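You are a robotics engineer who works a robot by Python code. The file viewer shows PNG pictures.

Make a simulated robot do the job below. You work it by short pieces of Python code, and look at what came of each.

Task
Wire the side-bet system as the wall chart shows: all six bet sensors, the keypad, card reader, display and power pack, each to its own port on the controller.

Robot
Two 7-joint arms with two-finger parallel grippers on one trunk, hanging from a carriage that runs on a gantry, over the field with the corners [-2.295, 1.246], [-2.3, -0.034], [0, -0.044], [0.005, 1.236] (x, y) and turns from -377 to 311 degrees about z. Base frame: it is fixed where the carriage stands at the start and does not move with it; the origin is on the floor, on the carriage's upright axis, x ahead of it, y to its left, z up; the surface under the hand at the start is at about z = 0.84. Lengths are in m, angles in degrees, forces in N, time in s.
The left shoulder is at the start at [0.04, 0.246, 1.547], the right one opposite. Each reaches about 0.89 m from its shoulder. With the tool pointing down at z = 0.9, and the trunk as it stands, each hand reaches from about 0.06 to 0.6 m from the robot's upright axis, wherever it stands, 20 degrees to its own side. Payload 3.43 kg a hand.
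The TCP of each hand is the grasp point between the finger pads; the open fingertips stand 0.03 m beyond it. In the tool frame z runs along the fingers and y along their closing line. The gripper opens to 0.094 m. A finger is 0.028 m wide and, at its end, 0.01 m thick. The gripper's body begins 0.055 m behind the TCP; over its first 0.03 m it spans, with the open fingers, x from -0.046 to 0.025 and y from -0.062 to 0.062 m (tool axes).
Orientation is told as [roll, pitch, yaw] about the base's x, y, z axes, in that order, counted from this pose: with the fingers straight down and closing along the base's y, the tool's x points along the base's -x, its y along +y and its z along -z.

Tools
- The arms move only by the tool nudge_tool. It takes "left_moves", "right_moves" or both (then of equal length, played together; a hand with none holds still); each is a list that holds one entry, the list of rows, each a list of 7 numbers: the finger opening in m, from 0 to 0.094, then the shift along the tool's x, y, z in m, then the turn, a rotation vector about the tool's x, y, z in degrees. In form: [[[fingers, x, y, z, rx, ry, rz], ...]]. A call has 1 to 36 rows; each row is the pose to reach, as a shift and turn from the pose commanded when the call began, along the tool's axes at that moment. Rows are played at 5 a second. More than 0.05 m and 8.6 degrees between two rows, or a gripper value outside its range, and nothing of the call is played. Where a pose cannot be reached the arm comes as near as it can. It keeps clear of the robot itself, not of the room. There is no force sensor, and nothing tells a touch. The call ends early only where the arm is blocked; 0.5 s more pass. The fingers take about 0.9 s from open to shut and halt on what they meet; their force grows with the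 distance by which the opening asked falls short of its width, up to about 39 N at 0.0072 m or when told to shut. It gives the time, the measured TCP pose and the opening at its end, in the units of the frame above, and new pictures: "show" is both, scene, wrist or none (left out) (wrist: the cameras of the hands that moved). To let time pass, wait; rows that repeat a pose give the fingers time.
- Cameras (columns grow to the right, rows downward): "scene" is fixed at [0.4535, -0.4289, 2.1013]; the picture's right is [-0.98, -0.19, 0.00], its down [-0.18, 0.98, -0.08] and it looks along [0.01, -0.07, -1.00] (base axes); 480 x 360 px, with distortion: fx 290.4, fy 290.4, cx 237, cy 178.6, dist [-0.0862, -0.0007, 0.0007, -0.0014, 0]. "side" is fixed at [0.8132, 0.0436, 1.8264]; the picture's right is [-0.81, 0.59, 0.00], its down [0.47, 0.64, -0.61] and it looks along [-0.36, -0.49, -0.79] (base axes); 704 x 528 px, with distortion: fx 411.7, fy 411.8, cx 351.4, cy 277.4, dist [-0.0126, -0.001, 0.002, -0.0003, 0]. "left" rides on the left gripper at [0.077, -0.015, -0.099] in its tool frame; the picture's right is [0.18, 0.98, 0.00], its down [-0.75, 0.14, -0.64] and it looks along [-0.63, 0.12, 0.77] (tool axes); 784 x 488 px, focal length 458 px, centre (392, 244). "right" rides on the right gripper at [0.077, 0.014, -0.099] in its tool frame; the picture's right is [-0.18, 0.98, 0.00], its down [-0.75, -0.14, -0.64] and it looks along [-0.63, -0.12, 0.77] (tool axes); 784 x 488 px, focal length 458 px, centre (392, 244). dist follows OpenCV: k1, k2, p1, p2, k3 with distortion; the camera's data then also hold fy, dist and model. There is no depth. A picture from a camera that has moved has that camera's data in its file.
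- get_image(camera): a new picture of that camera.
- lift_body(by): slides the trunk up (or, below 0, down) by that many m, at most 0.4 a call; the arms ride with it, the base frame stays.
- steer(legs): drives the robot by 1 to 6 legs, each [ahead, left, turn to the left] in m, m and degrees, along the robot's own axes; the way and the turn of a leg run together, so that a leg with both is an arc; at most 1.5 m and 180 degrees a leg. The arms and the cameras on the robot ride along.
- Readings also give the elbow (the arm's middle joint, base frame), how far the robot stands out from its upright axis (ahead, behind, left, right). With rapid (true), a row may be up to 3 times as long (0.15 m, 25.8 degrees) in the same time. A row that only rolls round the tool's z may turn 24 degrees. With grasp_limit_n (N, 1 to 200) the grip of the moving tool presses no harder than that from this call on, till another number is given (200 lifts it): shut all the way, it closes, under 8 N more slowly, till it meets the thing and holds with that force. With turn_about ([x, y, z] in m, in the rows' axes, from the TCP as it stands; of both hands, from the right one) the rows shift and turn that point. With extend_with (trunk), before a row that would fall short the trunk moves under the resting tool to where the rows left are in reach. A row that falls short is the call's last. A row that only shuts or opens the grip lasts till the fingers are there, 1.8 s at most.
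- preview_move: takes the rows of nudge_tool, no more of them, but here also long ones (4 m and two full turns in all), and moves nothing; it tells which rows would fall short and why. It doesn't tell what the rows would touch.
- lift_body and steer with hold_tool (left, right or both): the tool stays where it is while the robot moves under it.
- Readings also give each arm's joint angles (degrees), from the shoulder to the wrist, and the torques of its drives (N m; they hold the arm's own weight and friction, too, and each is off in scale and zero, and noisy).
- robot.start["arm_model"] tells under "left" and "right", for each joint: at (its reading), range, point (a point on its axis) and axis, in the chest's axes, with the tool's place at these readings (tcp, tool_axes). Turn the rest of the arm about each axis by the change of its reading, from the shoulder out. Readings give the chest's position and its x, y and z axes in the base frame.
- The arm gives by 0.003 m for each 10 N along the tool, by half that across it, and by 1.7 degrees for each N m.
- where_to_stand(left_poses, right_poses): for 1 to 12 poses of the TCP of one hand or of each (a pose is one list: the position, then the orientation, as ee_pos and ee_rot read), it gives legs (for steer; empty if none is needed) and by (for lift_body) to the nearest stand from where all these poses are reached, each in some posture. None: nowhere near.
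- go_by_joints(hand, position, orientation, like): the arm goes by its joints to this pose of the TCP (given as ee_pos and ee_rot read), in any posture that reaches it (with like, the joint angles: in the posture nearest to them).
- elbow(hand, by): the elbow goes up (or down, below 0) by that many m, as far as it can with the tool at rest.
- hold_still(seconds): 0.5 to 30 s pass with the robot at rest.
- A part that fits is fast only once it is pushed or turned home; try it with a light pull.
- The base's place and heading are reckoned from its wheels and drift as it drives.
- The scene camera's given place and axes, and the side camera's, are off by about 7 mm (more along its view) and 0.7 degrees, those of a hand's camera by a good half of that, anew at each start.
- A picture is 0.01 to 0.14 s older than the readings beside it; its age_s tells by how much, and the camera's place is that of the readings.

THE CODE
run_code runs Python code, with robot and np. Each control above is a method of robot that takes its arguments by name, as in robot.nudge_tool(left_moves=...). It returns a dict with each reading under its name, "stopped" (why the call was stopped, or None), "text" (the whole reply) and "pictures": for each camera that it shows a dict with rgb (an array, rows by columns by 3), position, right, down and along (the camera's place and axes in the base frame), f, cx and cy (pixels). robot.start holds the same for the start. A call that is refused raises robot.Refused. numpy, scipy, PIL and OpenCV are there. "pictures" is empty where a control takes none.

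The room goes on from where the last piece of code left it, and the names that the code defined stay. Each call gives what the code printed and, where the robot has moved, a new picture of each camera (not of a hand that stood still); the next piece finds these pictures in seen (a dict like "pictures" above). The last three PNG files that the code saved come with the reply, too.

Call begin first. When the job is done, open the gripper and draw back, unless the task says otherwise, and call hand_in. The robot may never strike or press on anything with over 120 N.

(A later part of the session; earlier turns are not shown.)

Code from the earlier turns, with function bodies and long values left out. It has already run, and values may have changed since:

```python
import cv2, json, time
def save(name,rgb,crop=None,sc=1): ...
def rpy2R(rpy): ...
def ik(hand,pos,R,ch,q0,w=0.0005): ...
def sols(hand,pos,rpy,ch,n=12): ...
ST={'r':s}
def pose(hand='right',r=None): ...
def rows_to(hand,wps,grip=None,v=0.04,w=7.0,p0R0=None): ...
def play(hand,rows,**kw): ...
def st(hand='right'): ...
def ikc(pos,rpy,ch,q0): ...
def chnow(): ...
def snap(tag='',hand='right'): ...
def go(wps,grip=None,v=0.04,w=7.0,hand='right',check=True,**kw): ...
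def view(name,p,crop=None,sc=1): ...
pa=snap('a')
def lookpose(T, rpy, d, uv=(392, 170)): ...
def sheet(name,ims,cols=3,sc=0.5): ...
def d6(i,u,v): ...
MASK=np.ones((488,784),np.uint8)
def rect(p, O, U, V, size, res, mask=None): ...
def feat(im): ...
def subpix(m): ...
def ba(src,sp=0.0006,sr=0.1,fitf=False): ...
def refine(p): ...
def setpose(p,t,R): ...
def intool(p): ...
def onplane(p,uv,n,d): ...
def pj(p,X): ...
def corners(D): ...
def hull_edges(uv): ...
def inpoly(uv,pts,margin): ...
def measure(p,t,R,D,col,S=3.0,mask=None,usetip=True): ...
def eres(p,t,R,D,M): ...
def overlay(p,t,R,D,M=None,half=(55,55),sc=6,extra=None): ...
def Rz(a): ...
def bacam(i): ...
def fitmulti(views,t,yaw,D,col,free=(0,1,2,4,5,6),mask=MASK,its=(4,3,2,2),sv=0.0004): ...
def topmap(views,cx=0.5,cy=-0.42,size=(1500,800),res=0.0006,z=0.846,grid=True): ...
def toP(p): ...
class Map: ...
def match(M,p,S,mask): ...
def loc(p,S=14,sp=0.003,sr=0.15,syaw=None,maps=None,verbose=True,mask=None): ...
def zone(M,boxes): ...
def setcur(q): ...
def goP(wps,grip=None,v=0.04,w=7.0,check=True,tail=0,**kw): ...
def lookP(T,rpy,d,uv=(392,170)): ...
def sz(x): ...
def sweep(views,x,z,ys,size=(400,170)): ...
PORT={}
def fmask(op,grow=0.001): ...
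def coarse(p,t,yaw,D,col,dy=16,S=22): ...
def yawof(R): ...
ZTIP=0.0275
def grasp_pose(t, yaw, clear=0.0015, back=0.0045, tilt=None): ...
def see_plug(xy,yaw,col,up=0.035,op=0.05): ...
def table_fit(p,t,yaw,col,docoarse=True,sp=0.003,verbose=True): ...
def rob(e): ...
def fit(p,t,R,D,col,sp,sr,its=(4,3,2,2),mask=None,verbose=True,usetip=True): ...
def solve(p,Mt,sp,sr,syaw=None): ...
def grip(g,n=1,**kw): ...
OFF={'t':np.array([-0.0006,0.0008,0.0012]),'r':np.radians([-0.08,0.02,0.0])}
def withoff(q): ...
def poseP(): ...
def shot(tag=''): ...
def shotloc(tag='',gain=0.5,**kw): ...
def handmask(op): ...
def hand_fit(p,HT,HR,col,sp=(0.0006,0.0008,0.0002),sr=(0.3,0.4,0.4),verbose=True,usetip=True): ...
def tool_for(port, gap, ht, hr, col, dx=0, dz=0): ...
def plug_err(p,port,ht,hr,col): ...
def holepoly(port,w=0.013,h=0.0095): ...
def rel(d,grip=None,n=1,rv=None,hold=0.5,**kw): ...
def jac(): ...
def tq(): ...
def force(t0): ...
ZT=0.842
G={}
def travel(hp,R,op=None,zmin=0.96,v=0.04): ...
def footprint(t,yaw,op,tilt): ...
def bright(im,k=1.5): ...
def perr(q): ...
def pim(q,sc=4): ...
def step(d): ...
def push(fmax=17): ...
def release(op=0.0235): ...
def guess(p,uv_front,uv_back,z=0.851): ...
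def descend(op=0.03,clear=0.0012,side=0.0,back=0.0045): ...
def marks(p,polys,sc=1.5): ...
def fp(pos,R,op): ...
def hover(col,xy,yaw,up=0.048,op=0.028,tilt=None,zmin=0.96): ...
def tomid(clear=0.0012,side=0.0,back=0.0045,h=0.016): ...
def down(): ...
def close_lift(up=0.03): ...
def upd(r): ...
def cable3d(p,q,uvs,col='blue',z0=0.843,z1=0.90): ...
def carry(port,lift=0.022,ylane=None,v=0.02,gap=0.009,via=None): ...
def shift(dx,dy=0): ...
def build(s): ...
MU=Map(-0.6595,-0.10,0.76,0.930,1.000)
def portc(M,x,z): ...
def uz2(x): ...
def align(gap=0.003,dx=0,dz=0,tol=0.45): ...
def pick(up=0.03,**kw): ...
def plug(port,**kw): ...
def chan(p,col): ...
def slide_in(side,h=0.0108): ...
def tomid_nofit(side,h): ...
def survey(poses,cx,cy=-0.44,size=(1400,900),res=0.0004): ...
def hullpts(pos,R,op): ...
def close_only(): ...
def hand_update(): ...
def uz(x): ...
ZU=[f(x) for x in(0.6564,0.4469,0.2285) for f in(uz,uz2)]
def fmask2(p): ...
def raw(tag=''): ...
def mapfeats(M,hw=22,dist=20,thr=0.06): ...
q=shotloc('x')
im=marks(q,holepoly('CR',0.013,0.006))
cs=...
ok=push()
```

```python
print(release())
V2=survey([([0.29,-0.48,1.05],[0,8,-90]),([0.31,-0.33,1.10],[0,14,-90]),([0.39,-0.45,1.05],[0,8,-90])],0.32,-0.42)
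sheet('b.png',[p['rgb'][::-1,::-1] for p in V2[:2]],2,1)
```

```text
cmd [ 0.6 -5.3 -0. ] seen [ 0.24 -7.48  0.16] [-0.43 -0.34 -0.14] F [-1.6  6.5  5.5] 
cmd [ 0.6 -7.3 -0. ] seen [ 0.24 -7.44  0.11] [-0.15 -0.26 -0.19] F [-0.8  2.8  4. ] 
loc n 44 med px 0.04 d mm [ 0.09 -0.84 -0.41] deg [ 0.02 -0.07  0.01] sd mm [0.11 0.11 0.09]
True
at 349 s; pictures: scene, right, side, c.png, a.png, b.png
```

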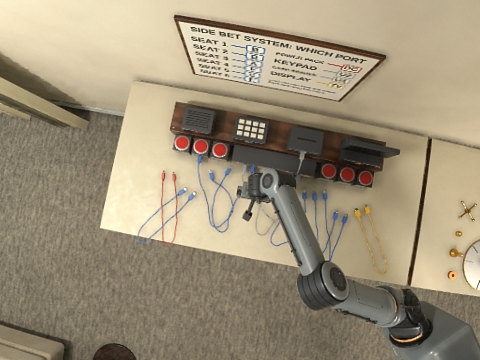

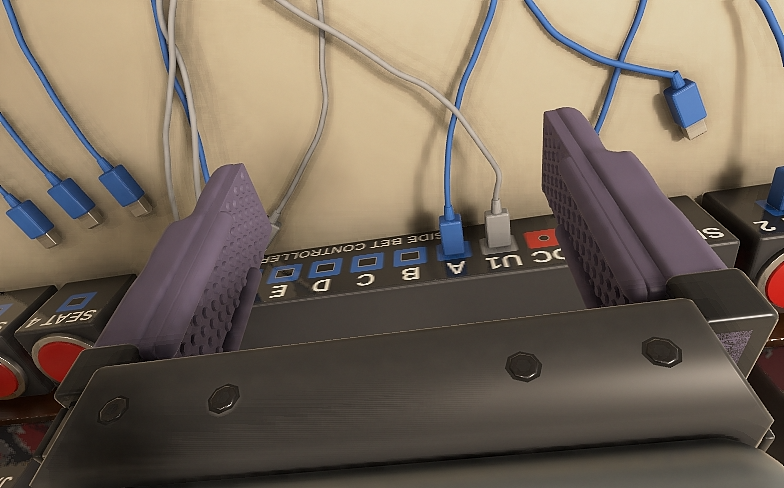

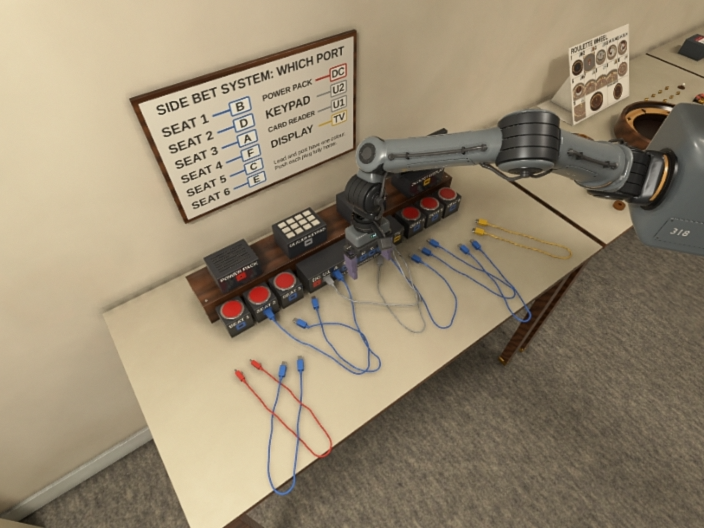

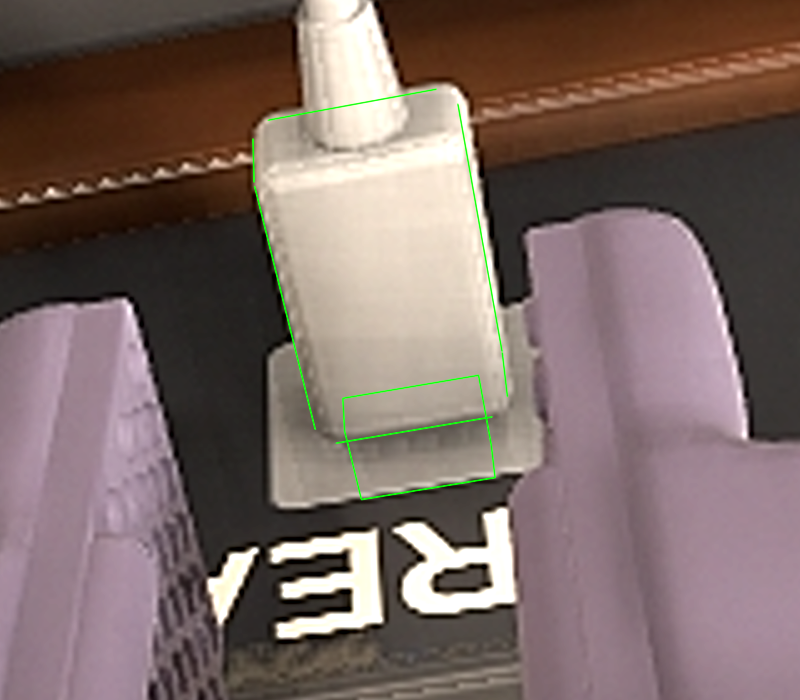

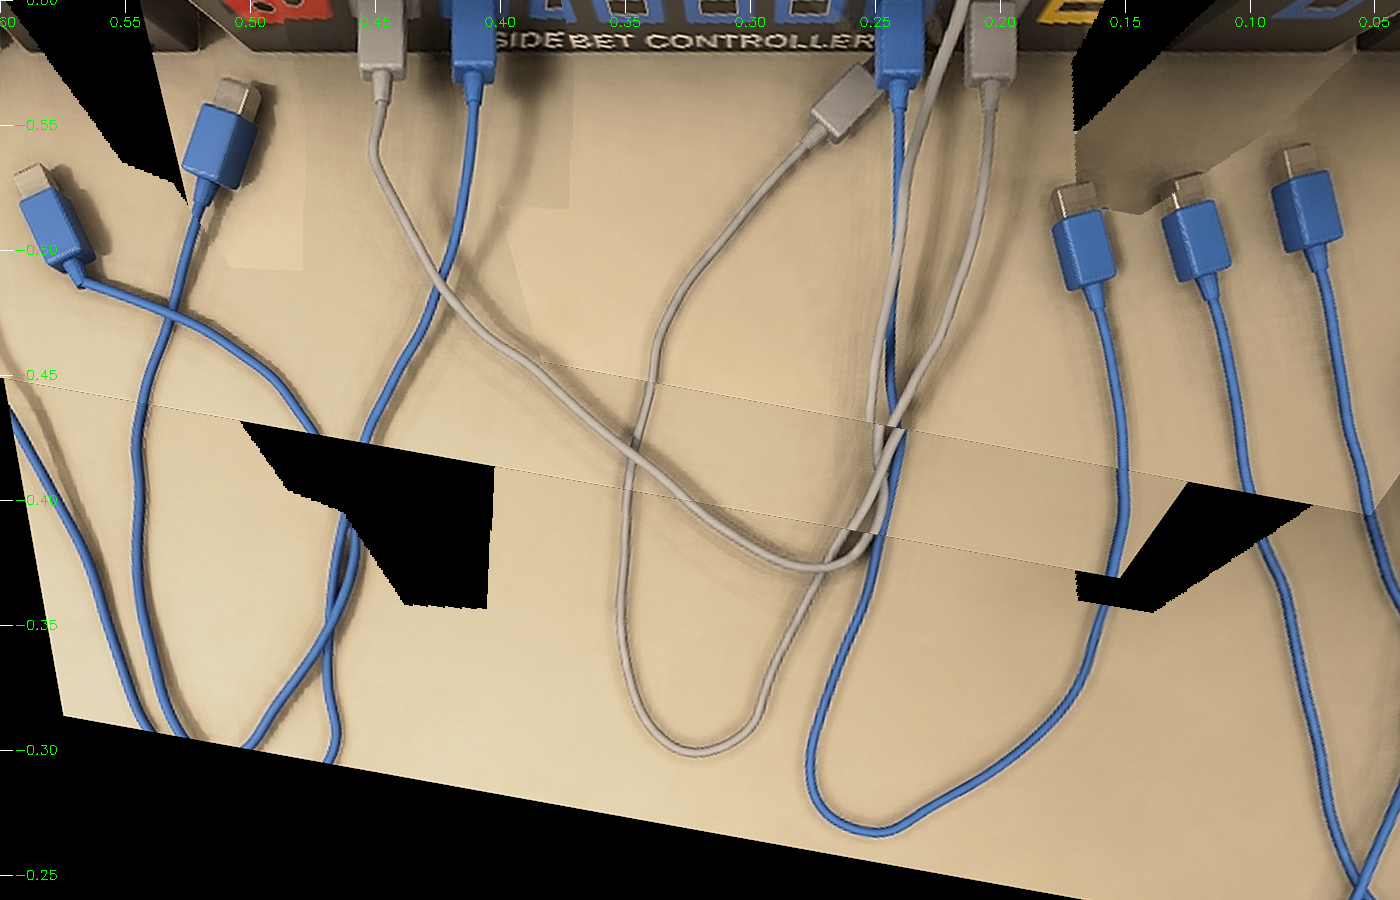

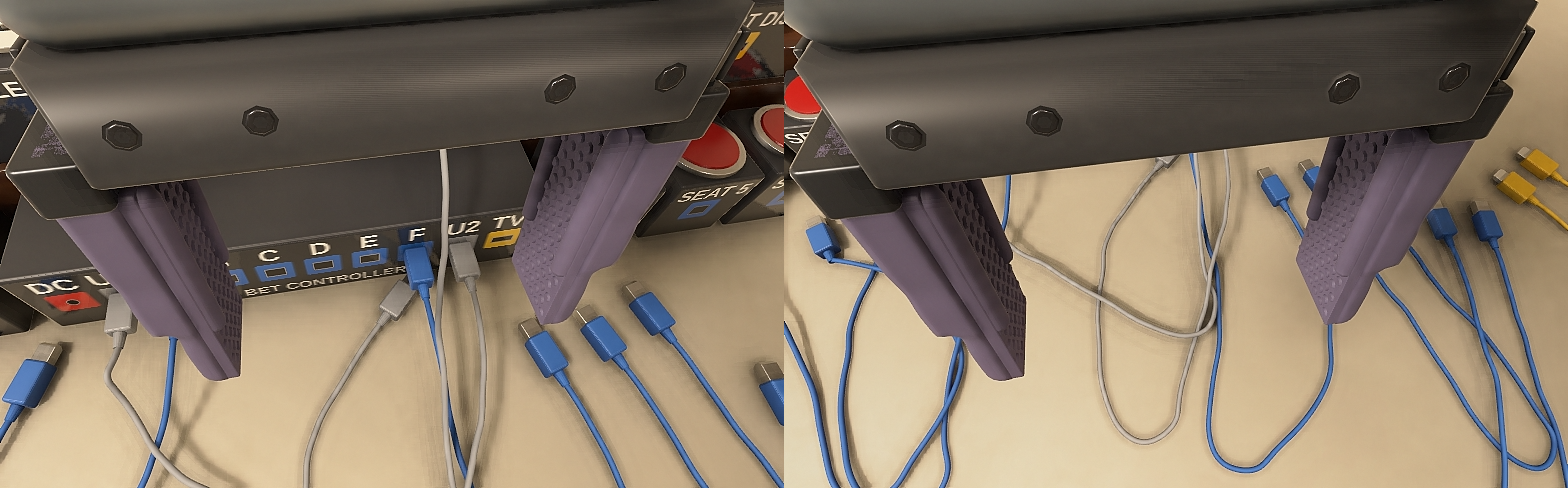

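```python
def cable_hover(xy,yaw,op=0.02,h=0.03):
    R=rpy2R([0,0,yaw]);tg=np.array([*xy,ZT+0.0008+ZTIP]);travel(tg+[0,0,0.075],R,op,zmin=1.0)
    goP([(tg+[0,0,h],R)],v=0.015);upd(robot.hold_still(seconds=0.5));p=shotloc('cab');save('a.png',marks(p,fp(tg,R,op)));G.update(ctg=tg,cR=R)
def cable_drag(d,dyaw=0,lift=0.004):
    tg,R=G['ctg'],G['cR'];goP([(tg,R)],v=0.007);grip(0.0,grasp_limit_n=10);o=ST['r']['right_opening'];print('pinch',o)
    if not 0.002<o<0.0055: raise RuntimeError('odd pinch')
    R2=Rz(dyaw)@R;goP([(tg+[0,0,lift],R),(tg+[d[0],d[1],lift],R2)],v=0.01,w=4);upd(robot.hold_still(seconds=0.5))
    grip(0.014,grasp_limit_n=200);rel([0,0,0.055],n=4)
cable_hover((0.303,-0.5125),-130)
```

```text
loc n 65 med px 0.06 d mm [ 1.02 -0.57  0.74] deg [ 0.06 -0.04  0.07] sd mm [0.05 0.06 0.05]
at 353 s; pictures: scene, right, side, a.png
```

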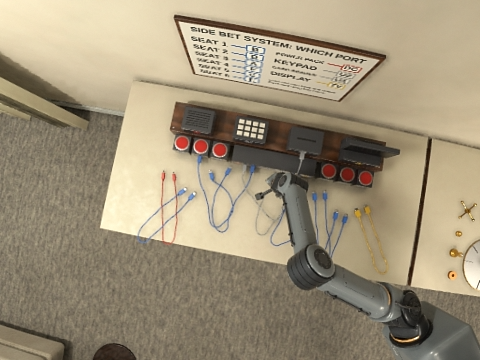

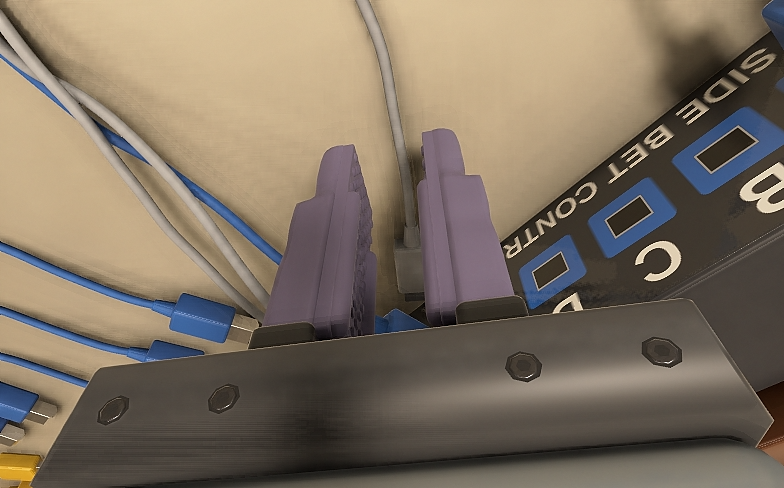

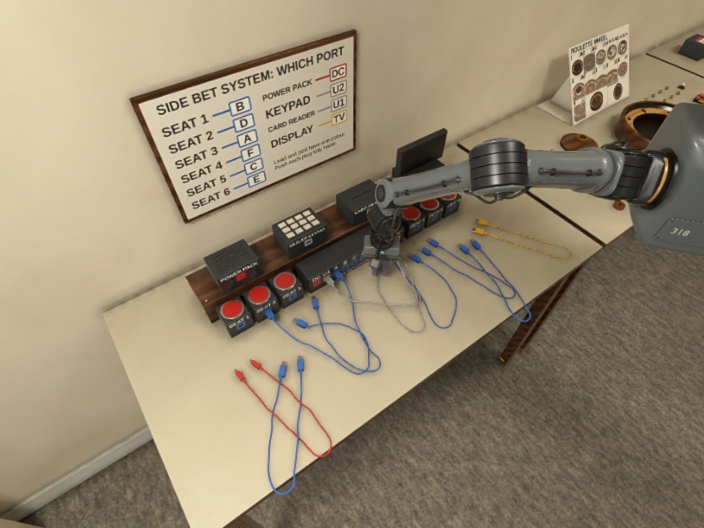

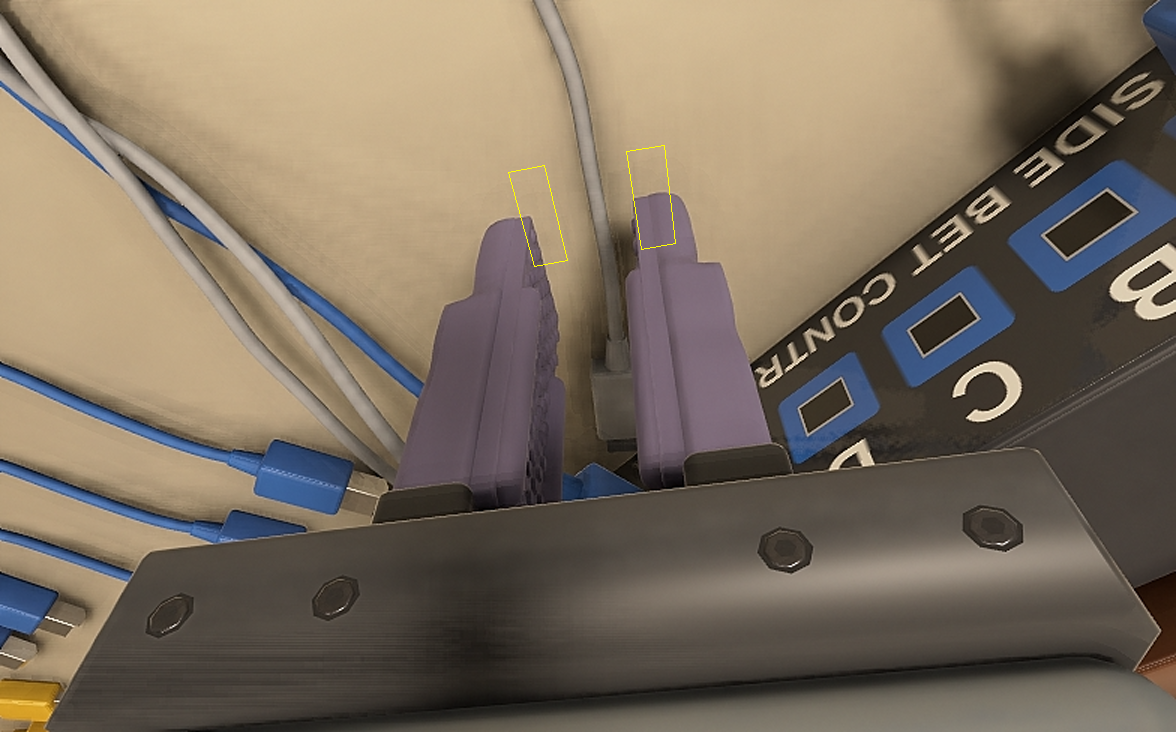

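```python
cable_drag((0.036,0.047),dyaw=25)
goP([([0.33,-0.49,0.95],[0,-3,-105])],grip=0.03);upd(robot.hold_still(seconds=0.5));p=shotloc('x');save('a.png',p['rgb'][:350,150:650],sc=2)
```

```text
pinch 0.0032
loc n 96 med px 0.05 d mm [-0.53  0.29  0.08] deg [0.   0.03 0.03] sd mm [0.06 0.06 0.07]
at 363 s; pictures: scene, right, side, a.png
```

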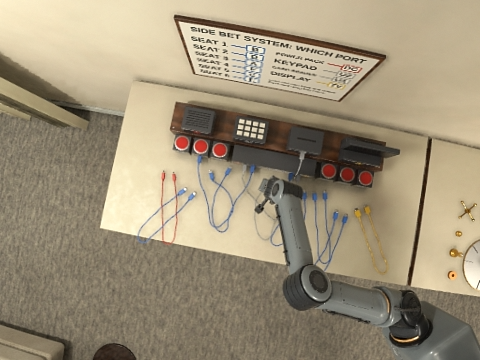

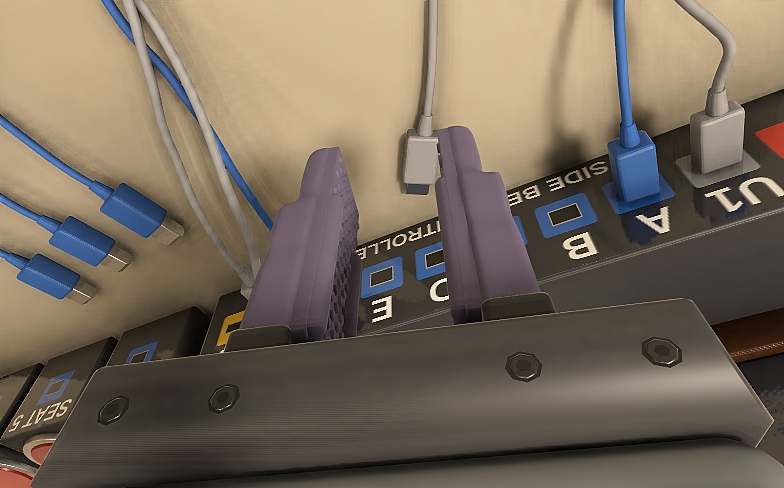

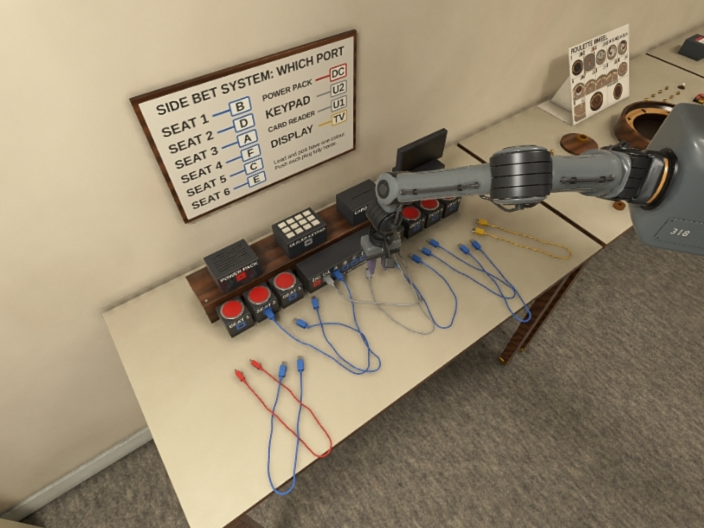

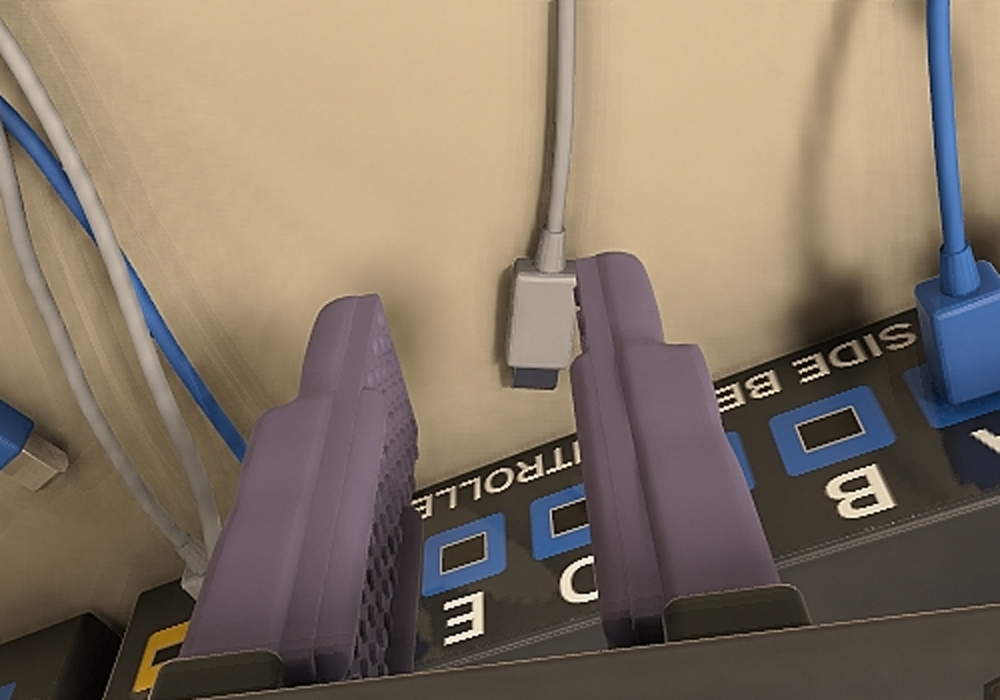

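```python
xy,yw=guess(p,(418,183),(423,139));print(xy,yw)
hover('grey',xy,yw,op=0.027);tomid();down();close_only();rel([0,0.005,0.03],n=3);hand_update()
G['port']='KP';pos,R=tool_for('KP',0.009,G['ht'],G['hr'],'grey');print(pos)
c=poseP()[0];goP([([c[0]+0.02,c[1],0.96],None),([0.44,-0.52,pos[2]+0.005],R)],v=0.015,w=5);upd(robot.hold_still(seconds=0.5));q=shotloc('x')
```

```text
[ 0.3151 -0.5494] -118.88084388143987
loc n 79 med px 0.10 d mm [ 0.78 -0.49  0.34] deg [0.02 0.01 0.01] sd mm [0.04 0.05 0.04]
fit n 82 mad 0.23 d mm [-1.88 -0.7   0.  ] deg [ 0.  0. -1.]
plug [ 0.3132 -0.553   0.8471] -119.9
fit n 88 mad 0.33 d mm [-3.02  0.16  0.  ] deg [0.  0.  0.4]
plug moved [1.6 2.5 0. ] 0.4
fit n 101 mad 0.21 d mm [-0.84 -0.05  0.  ] deg [0.  0.  0.3]
down: off by mm [ 0.22 -0.99  0.21] plug moved [ 0.4  0.8 -0. ] 0.3 True
opening 0.0158
loc n 62 med px 0.07 d mm [ 0.06  0.13 -0.16] deg [ 0.03 -0.01  0.01] sd mm [0.04 0.05 0.04]
fit n 24 mad 0.17 d mm [0.36 0.11 0.03] deg [-0.  0.  0.]
in hand [-0.0178 -0.0005  0.027 ] pitch 5.81
[ 0.4475 -0.6221  0.9864]
loc n 197 med px 0.07 d mm [-0.41  0.55 -0.49] deg [-0.08 -0.   -0.05] sd mm [0.04 0.03 0.03]
at 375 s; pictures: scene, right, side, a.png
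```

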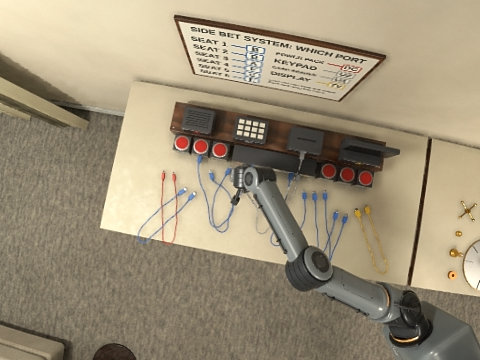

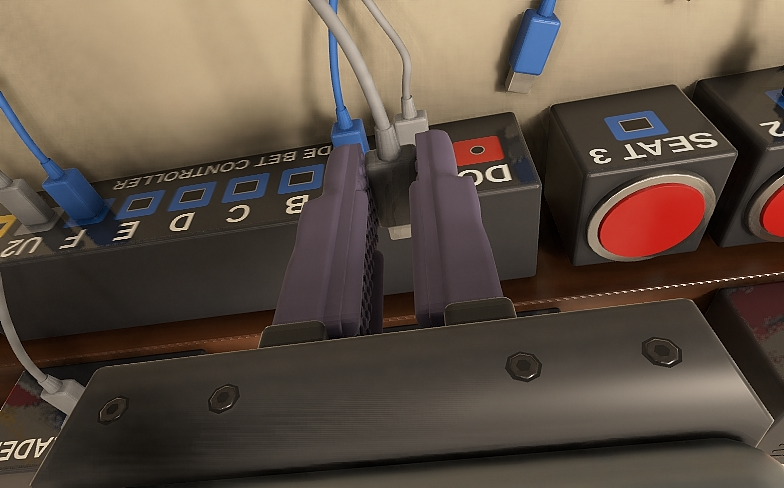

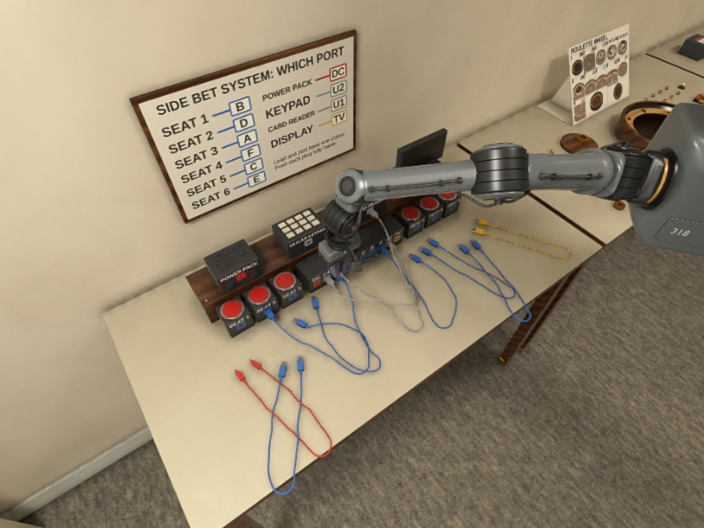

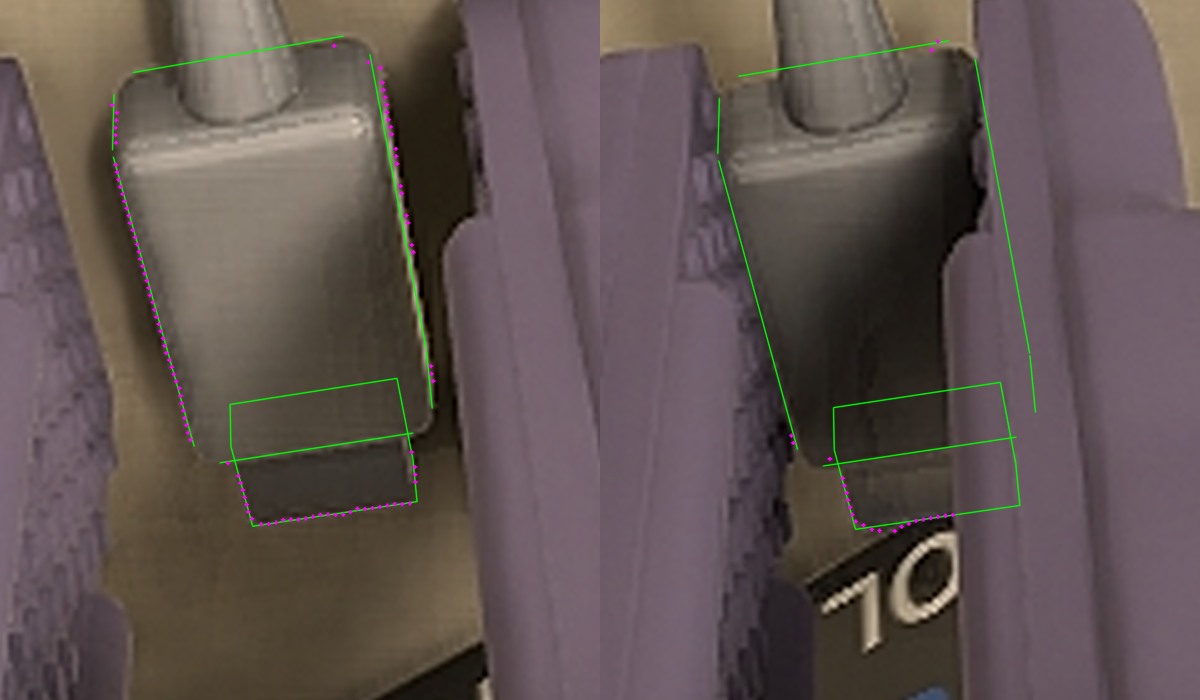

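```python
ht,hr,M=hand_fit(q,G['ht'],G['hr'],'grey');G.update(ht=ht,hr=hr)
ok=plug('KP',lift=0.004,v=0.015);st()
```

```text
fit n 26 mad 0.15 d mm [-0.02 -0.1   0.  ] deg [0.  0.  0.1]
loc n 47 med px 0.10 d mm [-0.96  0.74  0.3 ] deg [-0.15 -0.07  0.05] sd mm [0.04 0.06 0.04]
over [-1.4 21.   7.1]
loc n 23 med px 0.07 d mm [0.01 1.03 0.04] deg [-0.08 -0.03  0.06] sd mm [0.08 0.09 0.09]
align [ 1.    9.99 -0.87] [-0.14  0.12 -0.08] True
align [-0.85  3.74  0.26] [-0.21  0.05 -0.09] True
align [-0.13  2.15  0.82] [-0.22 -0.02 -0.07] True
align [0.44 1.86 0.64] [-0.39 -0.02 -0.08] True
fit n 22 mad 0.12 d mm [-0.17 -0.06 -0.02] deg [0.  0.  0.1]
cmd [ 0.1 -1.1  0.2] seen [ 0.8  -0.04  0.76] [-0.12  0.13 -0.14] F [ 1.3 -4.3 -1.7] 
cmd [ 0.1 -4.1  0.2] seen [ 0.52 -2.01  0.77] [-0.11  0.22 -0.13] F [ 2.9 -6.6 -4.6] 
cmd [ 0.1 -7.1  0.2] seen [ 0.51 -5.15  0.76] [-0.06  0.24 -0.15] F [ 4.  -7.1 -5. ] 
cmd [  0.1 -10.1   0.2] seen [ 0.45 -6.84  0.78] [0.26 0.35 0.02] F [ 2.3 -7.4 -2.1] 
cmd [  0.1 -13.1   0.2] seen [ 0.48 -6.85  0.76] [0.59 0.6  0.02] F [  5.6 -13.4  -4.3] 
cmd [  0.1 -16.1   0.2] seen [ 0.54 -6.89  0.71] [0.9  0.75 0.1 ] F [  8.8 -20.7  -7.8] 
home: True
right t 389.7 pos [0.4485, -0.6391, 0.9865] rot [-1.0, -4.8, -90.4] open 0.0158 q [119.7, 75.9, 134.3, 25.4, 31.1, 66.2, -100.4] base [-0.2687, -0.0362, 39.4] chest [-0.2687, -0.0316, 1.2536]
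at 390 s; pictures: scene, right, left, side, b.png
```

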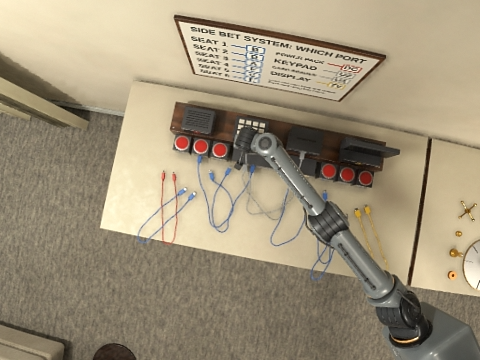

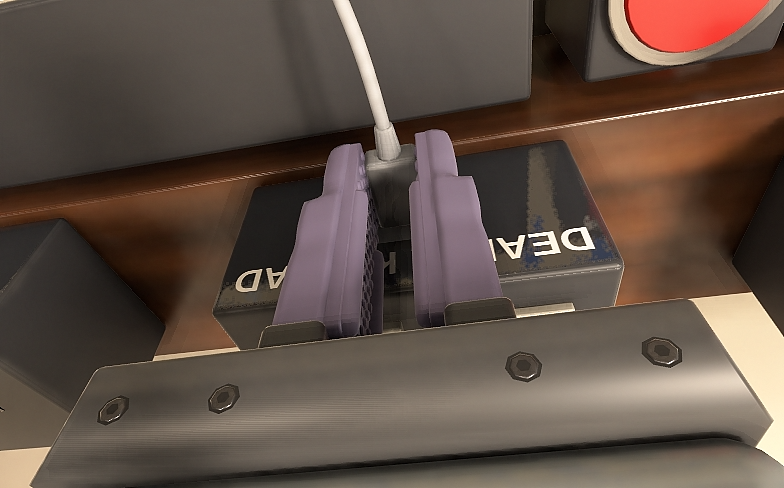

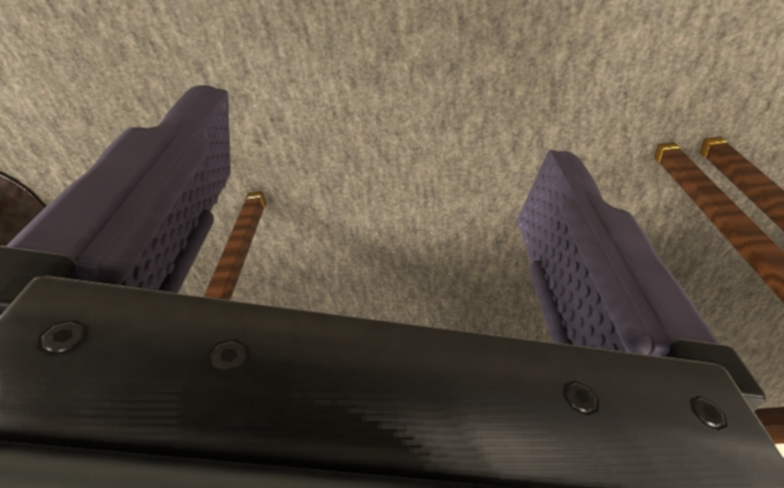

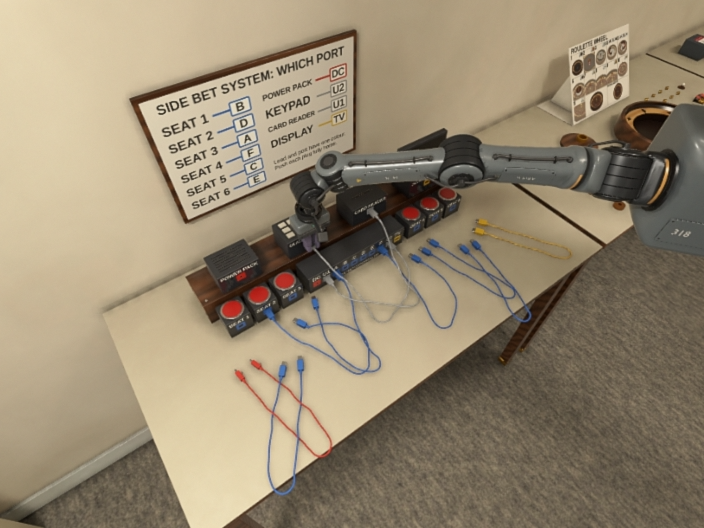

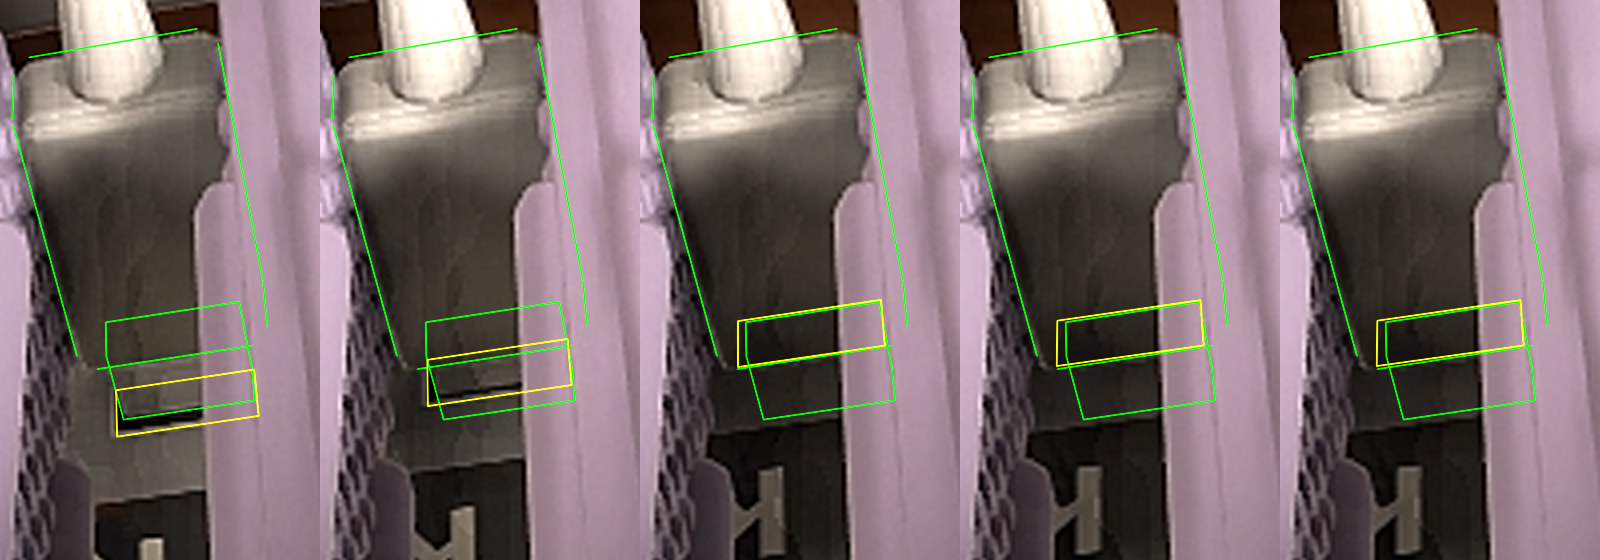

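```python
print(release())
goP([([0.42,-0.52,1.05],None),([0.28,-0.47,1.04],[0,-20,-90])]);grip(0.094);p=shotloc('pre-steer')
shift(-0.22);p=shotloc('post-steer',S=40,sp=0.006,syaw=0.5,gain=1.0);print(OFF)
V3=survey([([0.10,-0.46,1.05],[0,8,-90]),([0.10,-0.33,1.10],[0,14,-90]),([-0.05,-0.36,1.10],[0,14,-95]),([-0.06,-0.46,1.05],[0,8,-95])],0.04,-0.40,size=(1400,1000),res=0.00045)
```

```text
cmd [ 0.1 -4.6  0.2] seen [ 0.5  -6.83  0.79] [-0.34  0.37 -0.06] F [ 2.1  1.3 -1.6] 
cmd [ 0.1 -6.6  0.2] seen [ 0.5  -6.83  0.8 ] [-0.32  0.35 -0.05] F [ 1.6  1.  -1.3] 
loc n 52 med px 0.06 d mm [0.14 0.03 0.16] deg [ 0.02  0.06 -0.16] sd mm [0.03 0.08 0.06]
True
loc n 430 med px 0.09 d mm [ 1.22 -1.06 -2.04] deg [-0.03  0.21 -0.08] sd mm [0.03 0.04 0.04]
right t 400.7 pos [0.0661, -0.466, 1.0423] rot [-0.3, -20.1, -90.1] open 0.0939 q [117.4, 16.4, 97.7, 115.2, 43.5, 15.0, -99.9] base [-0.4847, -0.0311, 39.4] chest [-0.4844, -0.029, 1.2555]
loc n 151 med px 0.07 d mm [ 3.03 -0.08 -0.79] deg [-0.12  0.28 -0.18] sd mm [0.09 0.09 0.07]
{'t': array([ 0.0035,  0.0002, -0.0012]), 'r': array([-0.003 ,  0.0034, -0.0026])}
at 408 s; pictures: scene, right, left, side, c.png, a.png
```

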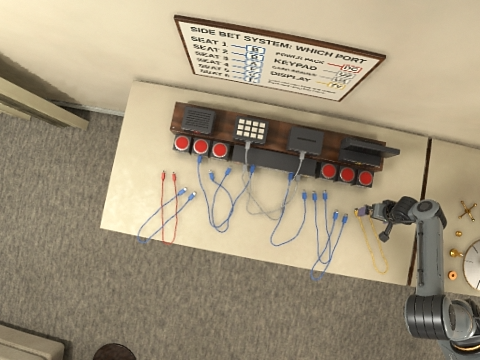

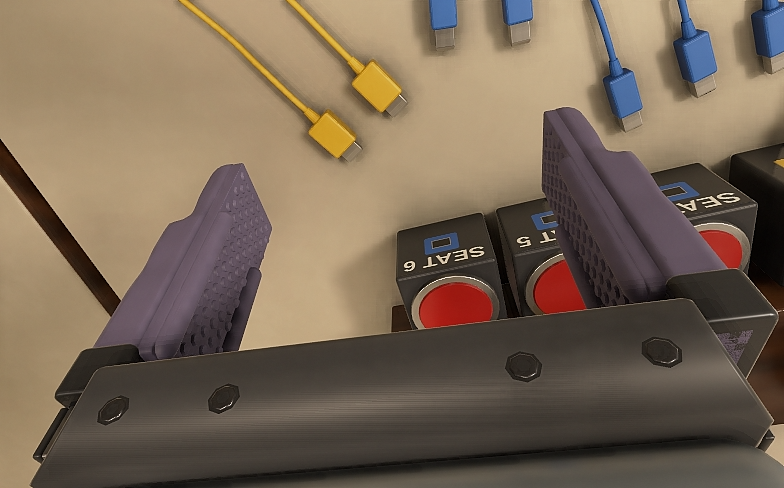

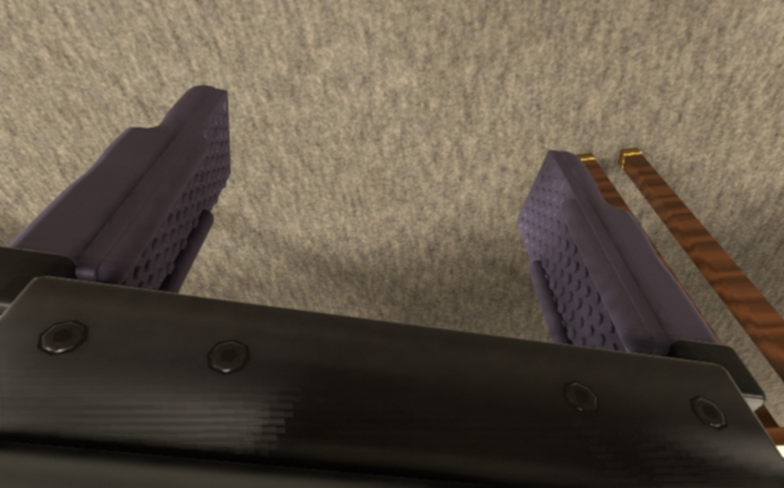

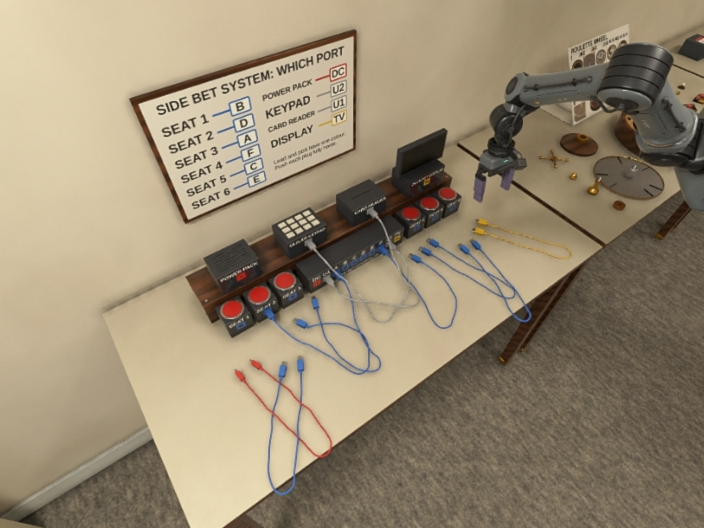

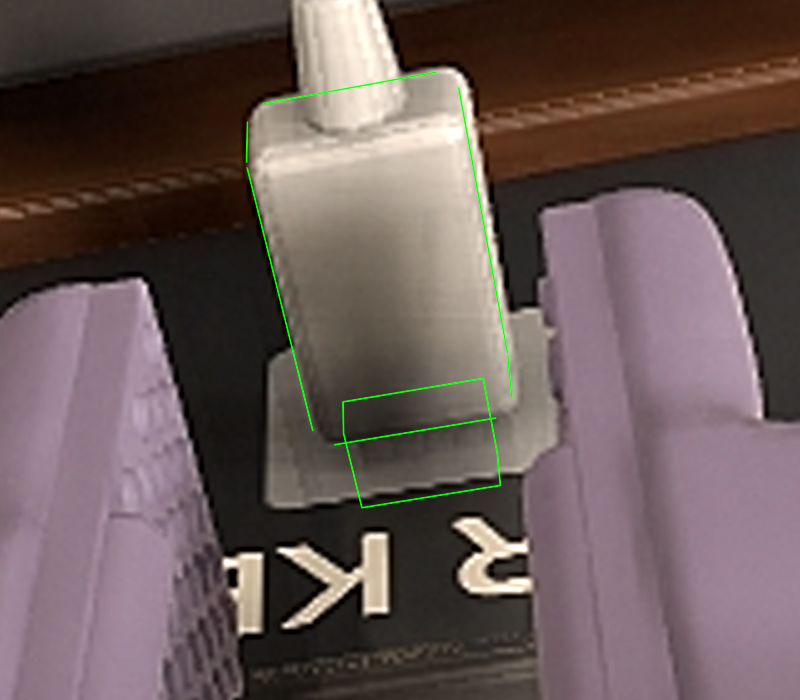

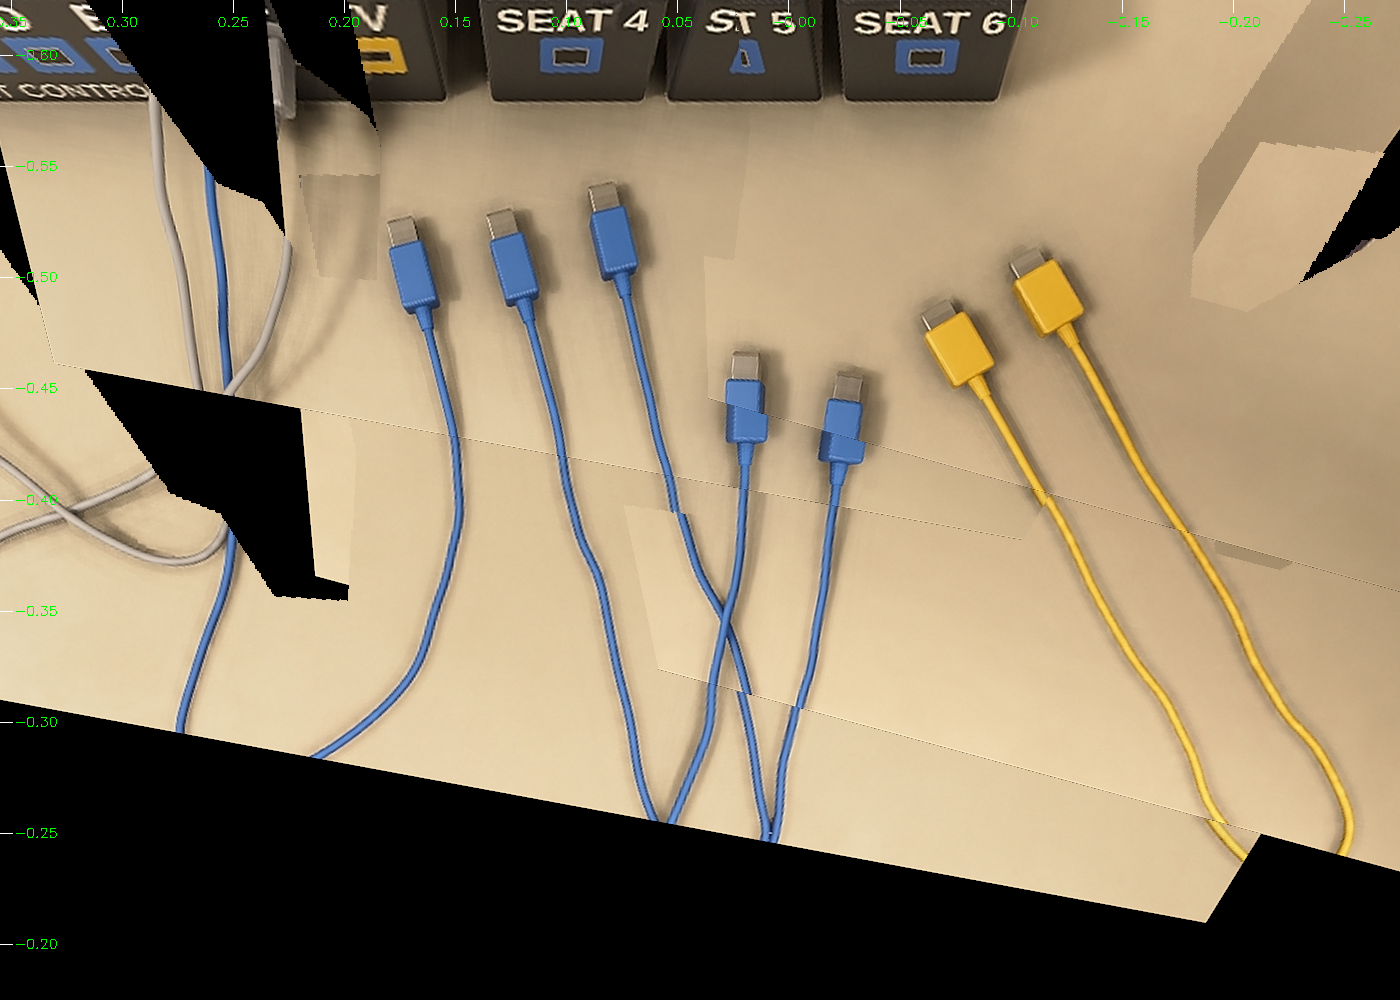

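```python
E3=[]
for T,rpy,d,uv in [([0.07,-0.58,0.88],[0,-25,-90],0.25,(392,90)),([0.02,-0.58,0.88],[0,-25,-90],0.22,(392,120)),([-0.03,-0.58,0.88],[0,-25,-90],0.24,(392,100)),([-0.06,-0.58,0.88],[0,-25,-90],0.22,(392,140)),([0.0,-0.62,0.92],[0,-28,-90],0.29,(392,150)),([0.03,-0.62,0.92],[0,-22,-100],0.29,(392,150)),([0.0,-0.66,0.965],[0,-30,-90],0.245,(392,215)),([-0.09,-0.49,0.85],[0,0,-75],0.22,(392,100)),([-0.09,-0.49,0.85],[0,-20,-110],0.21,(392,100)),([-0.09,-0.49,0.85],[0,15,-100],0.22,(392,100))]:
    pos=lookP(T,rpy,d,uv);print(pos)
    try: goP((pos,rpy))
    except Exception as e: print(e);continue
    upd(robot.hold_still(seconds=0.5));q=shotloc('ex',sp=0.002);q['mask']=MASK;E3.append(q)
sheet('a.png',[p['rgb'][::-1,::-1] for p in E3],3,0.65)
```

```text
[ 0.0735 -0.5134  0.993 ]
loc n 123 med px 0.05 d mm [-1.09 -0.25 -0.07] deg [ 0.13 -0.03 -0.09] sd mm [0.07 0.11 0.08]
[ 0.0237 -0.5264  0.9626]
loc n 67 med px 0.06 d mm [ 0.05 -0.19  0.21] deg [ 0.06 -0.01 -0.06] sd mm [0.07 0.11 0.09]
[-0.0264 -0.5174  0.9827]
loc n 68 med px 0.04 d mm [0.46 0.26 0.91] deg [-0.1   0.14 -0.16] sd mm [0.11 0.19 0.16]
[-0.0548 -0.5208  0.9556]
loc n 30 med px 0.07 d mm [-0.62  0.67 -0.04] deg [-0.03  0.1  -0.07] sd mm [0.1  0.27 0.21]
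[ 0.012  -0.4966  1.0275]
loc n 133 med px 0.06 d mm [-0.13 -1.01 -0.05] deg [ 0.13 -0.12  0.08] sd mm [0.12 0.14 0.09]
[ 0.0612 -0.5123  1.0398]
loc n 119 med px 0.07 d mm [-0.5  -0.36 -0.56] deg [ 0.17 -0.15  0.09] sd mm [0.12 0.13 0.11]
[ 0.0134 -0.5556  1.0145]
loc n 16 med px 0.04 d mm [-0.32  0.15 -0.28] deg [ 0.02 -0.07  0.01] sd mm [0.59 0.94 0.48]
[-0.0893 -0.4839  0.9511]
loc: too few 1
[-0.0772 -0.4593  0.9356]
loc n 14 med px 0.05 d mm [ 1.62 -0.12  1.17] deg [-0.02  0.07  0.01] sd mm [0.28 0.58 0.39]
[-0.0914 -0.5107  0.9491]
loc n 7 med px 0.03 d mm [0.35 1.69 0.66] deg [0.   0.   0.02] sd mm [0.52 0.65 0.87]
at 426 s; pictures: scene, right, side, a.png
```

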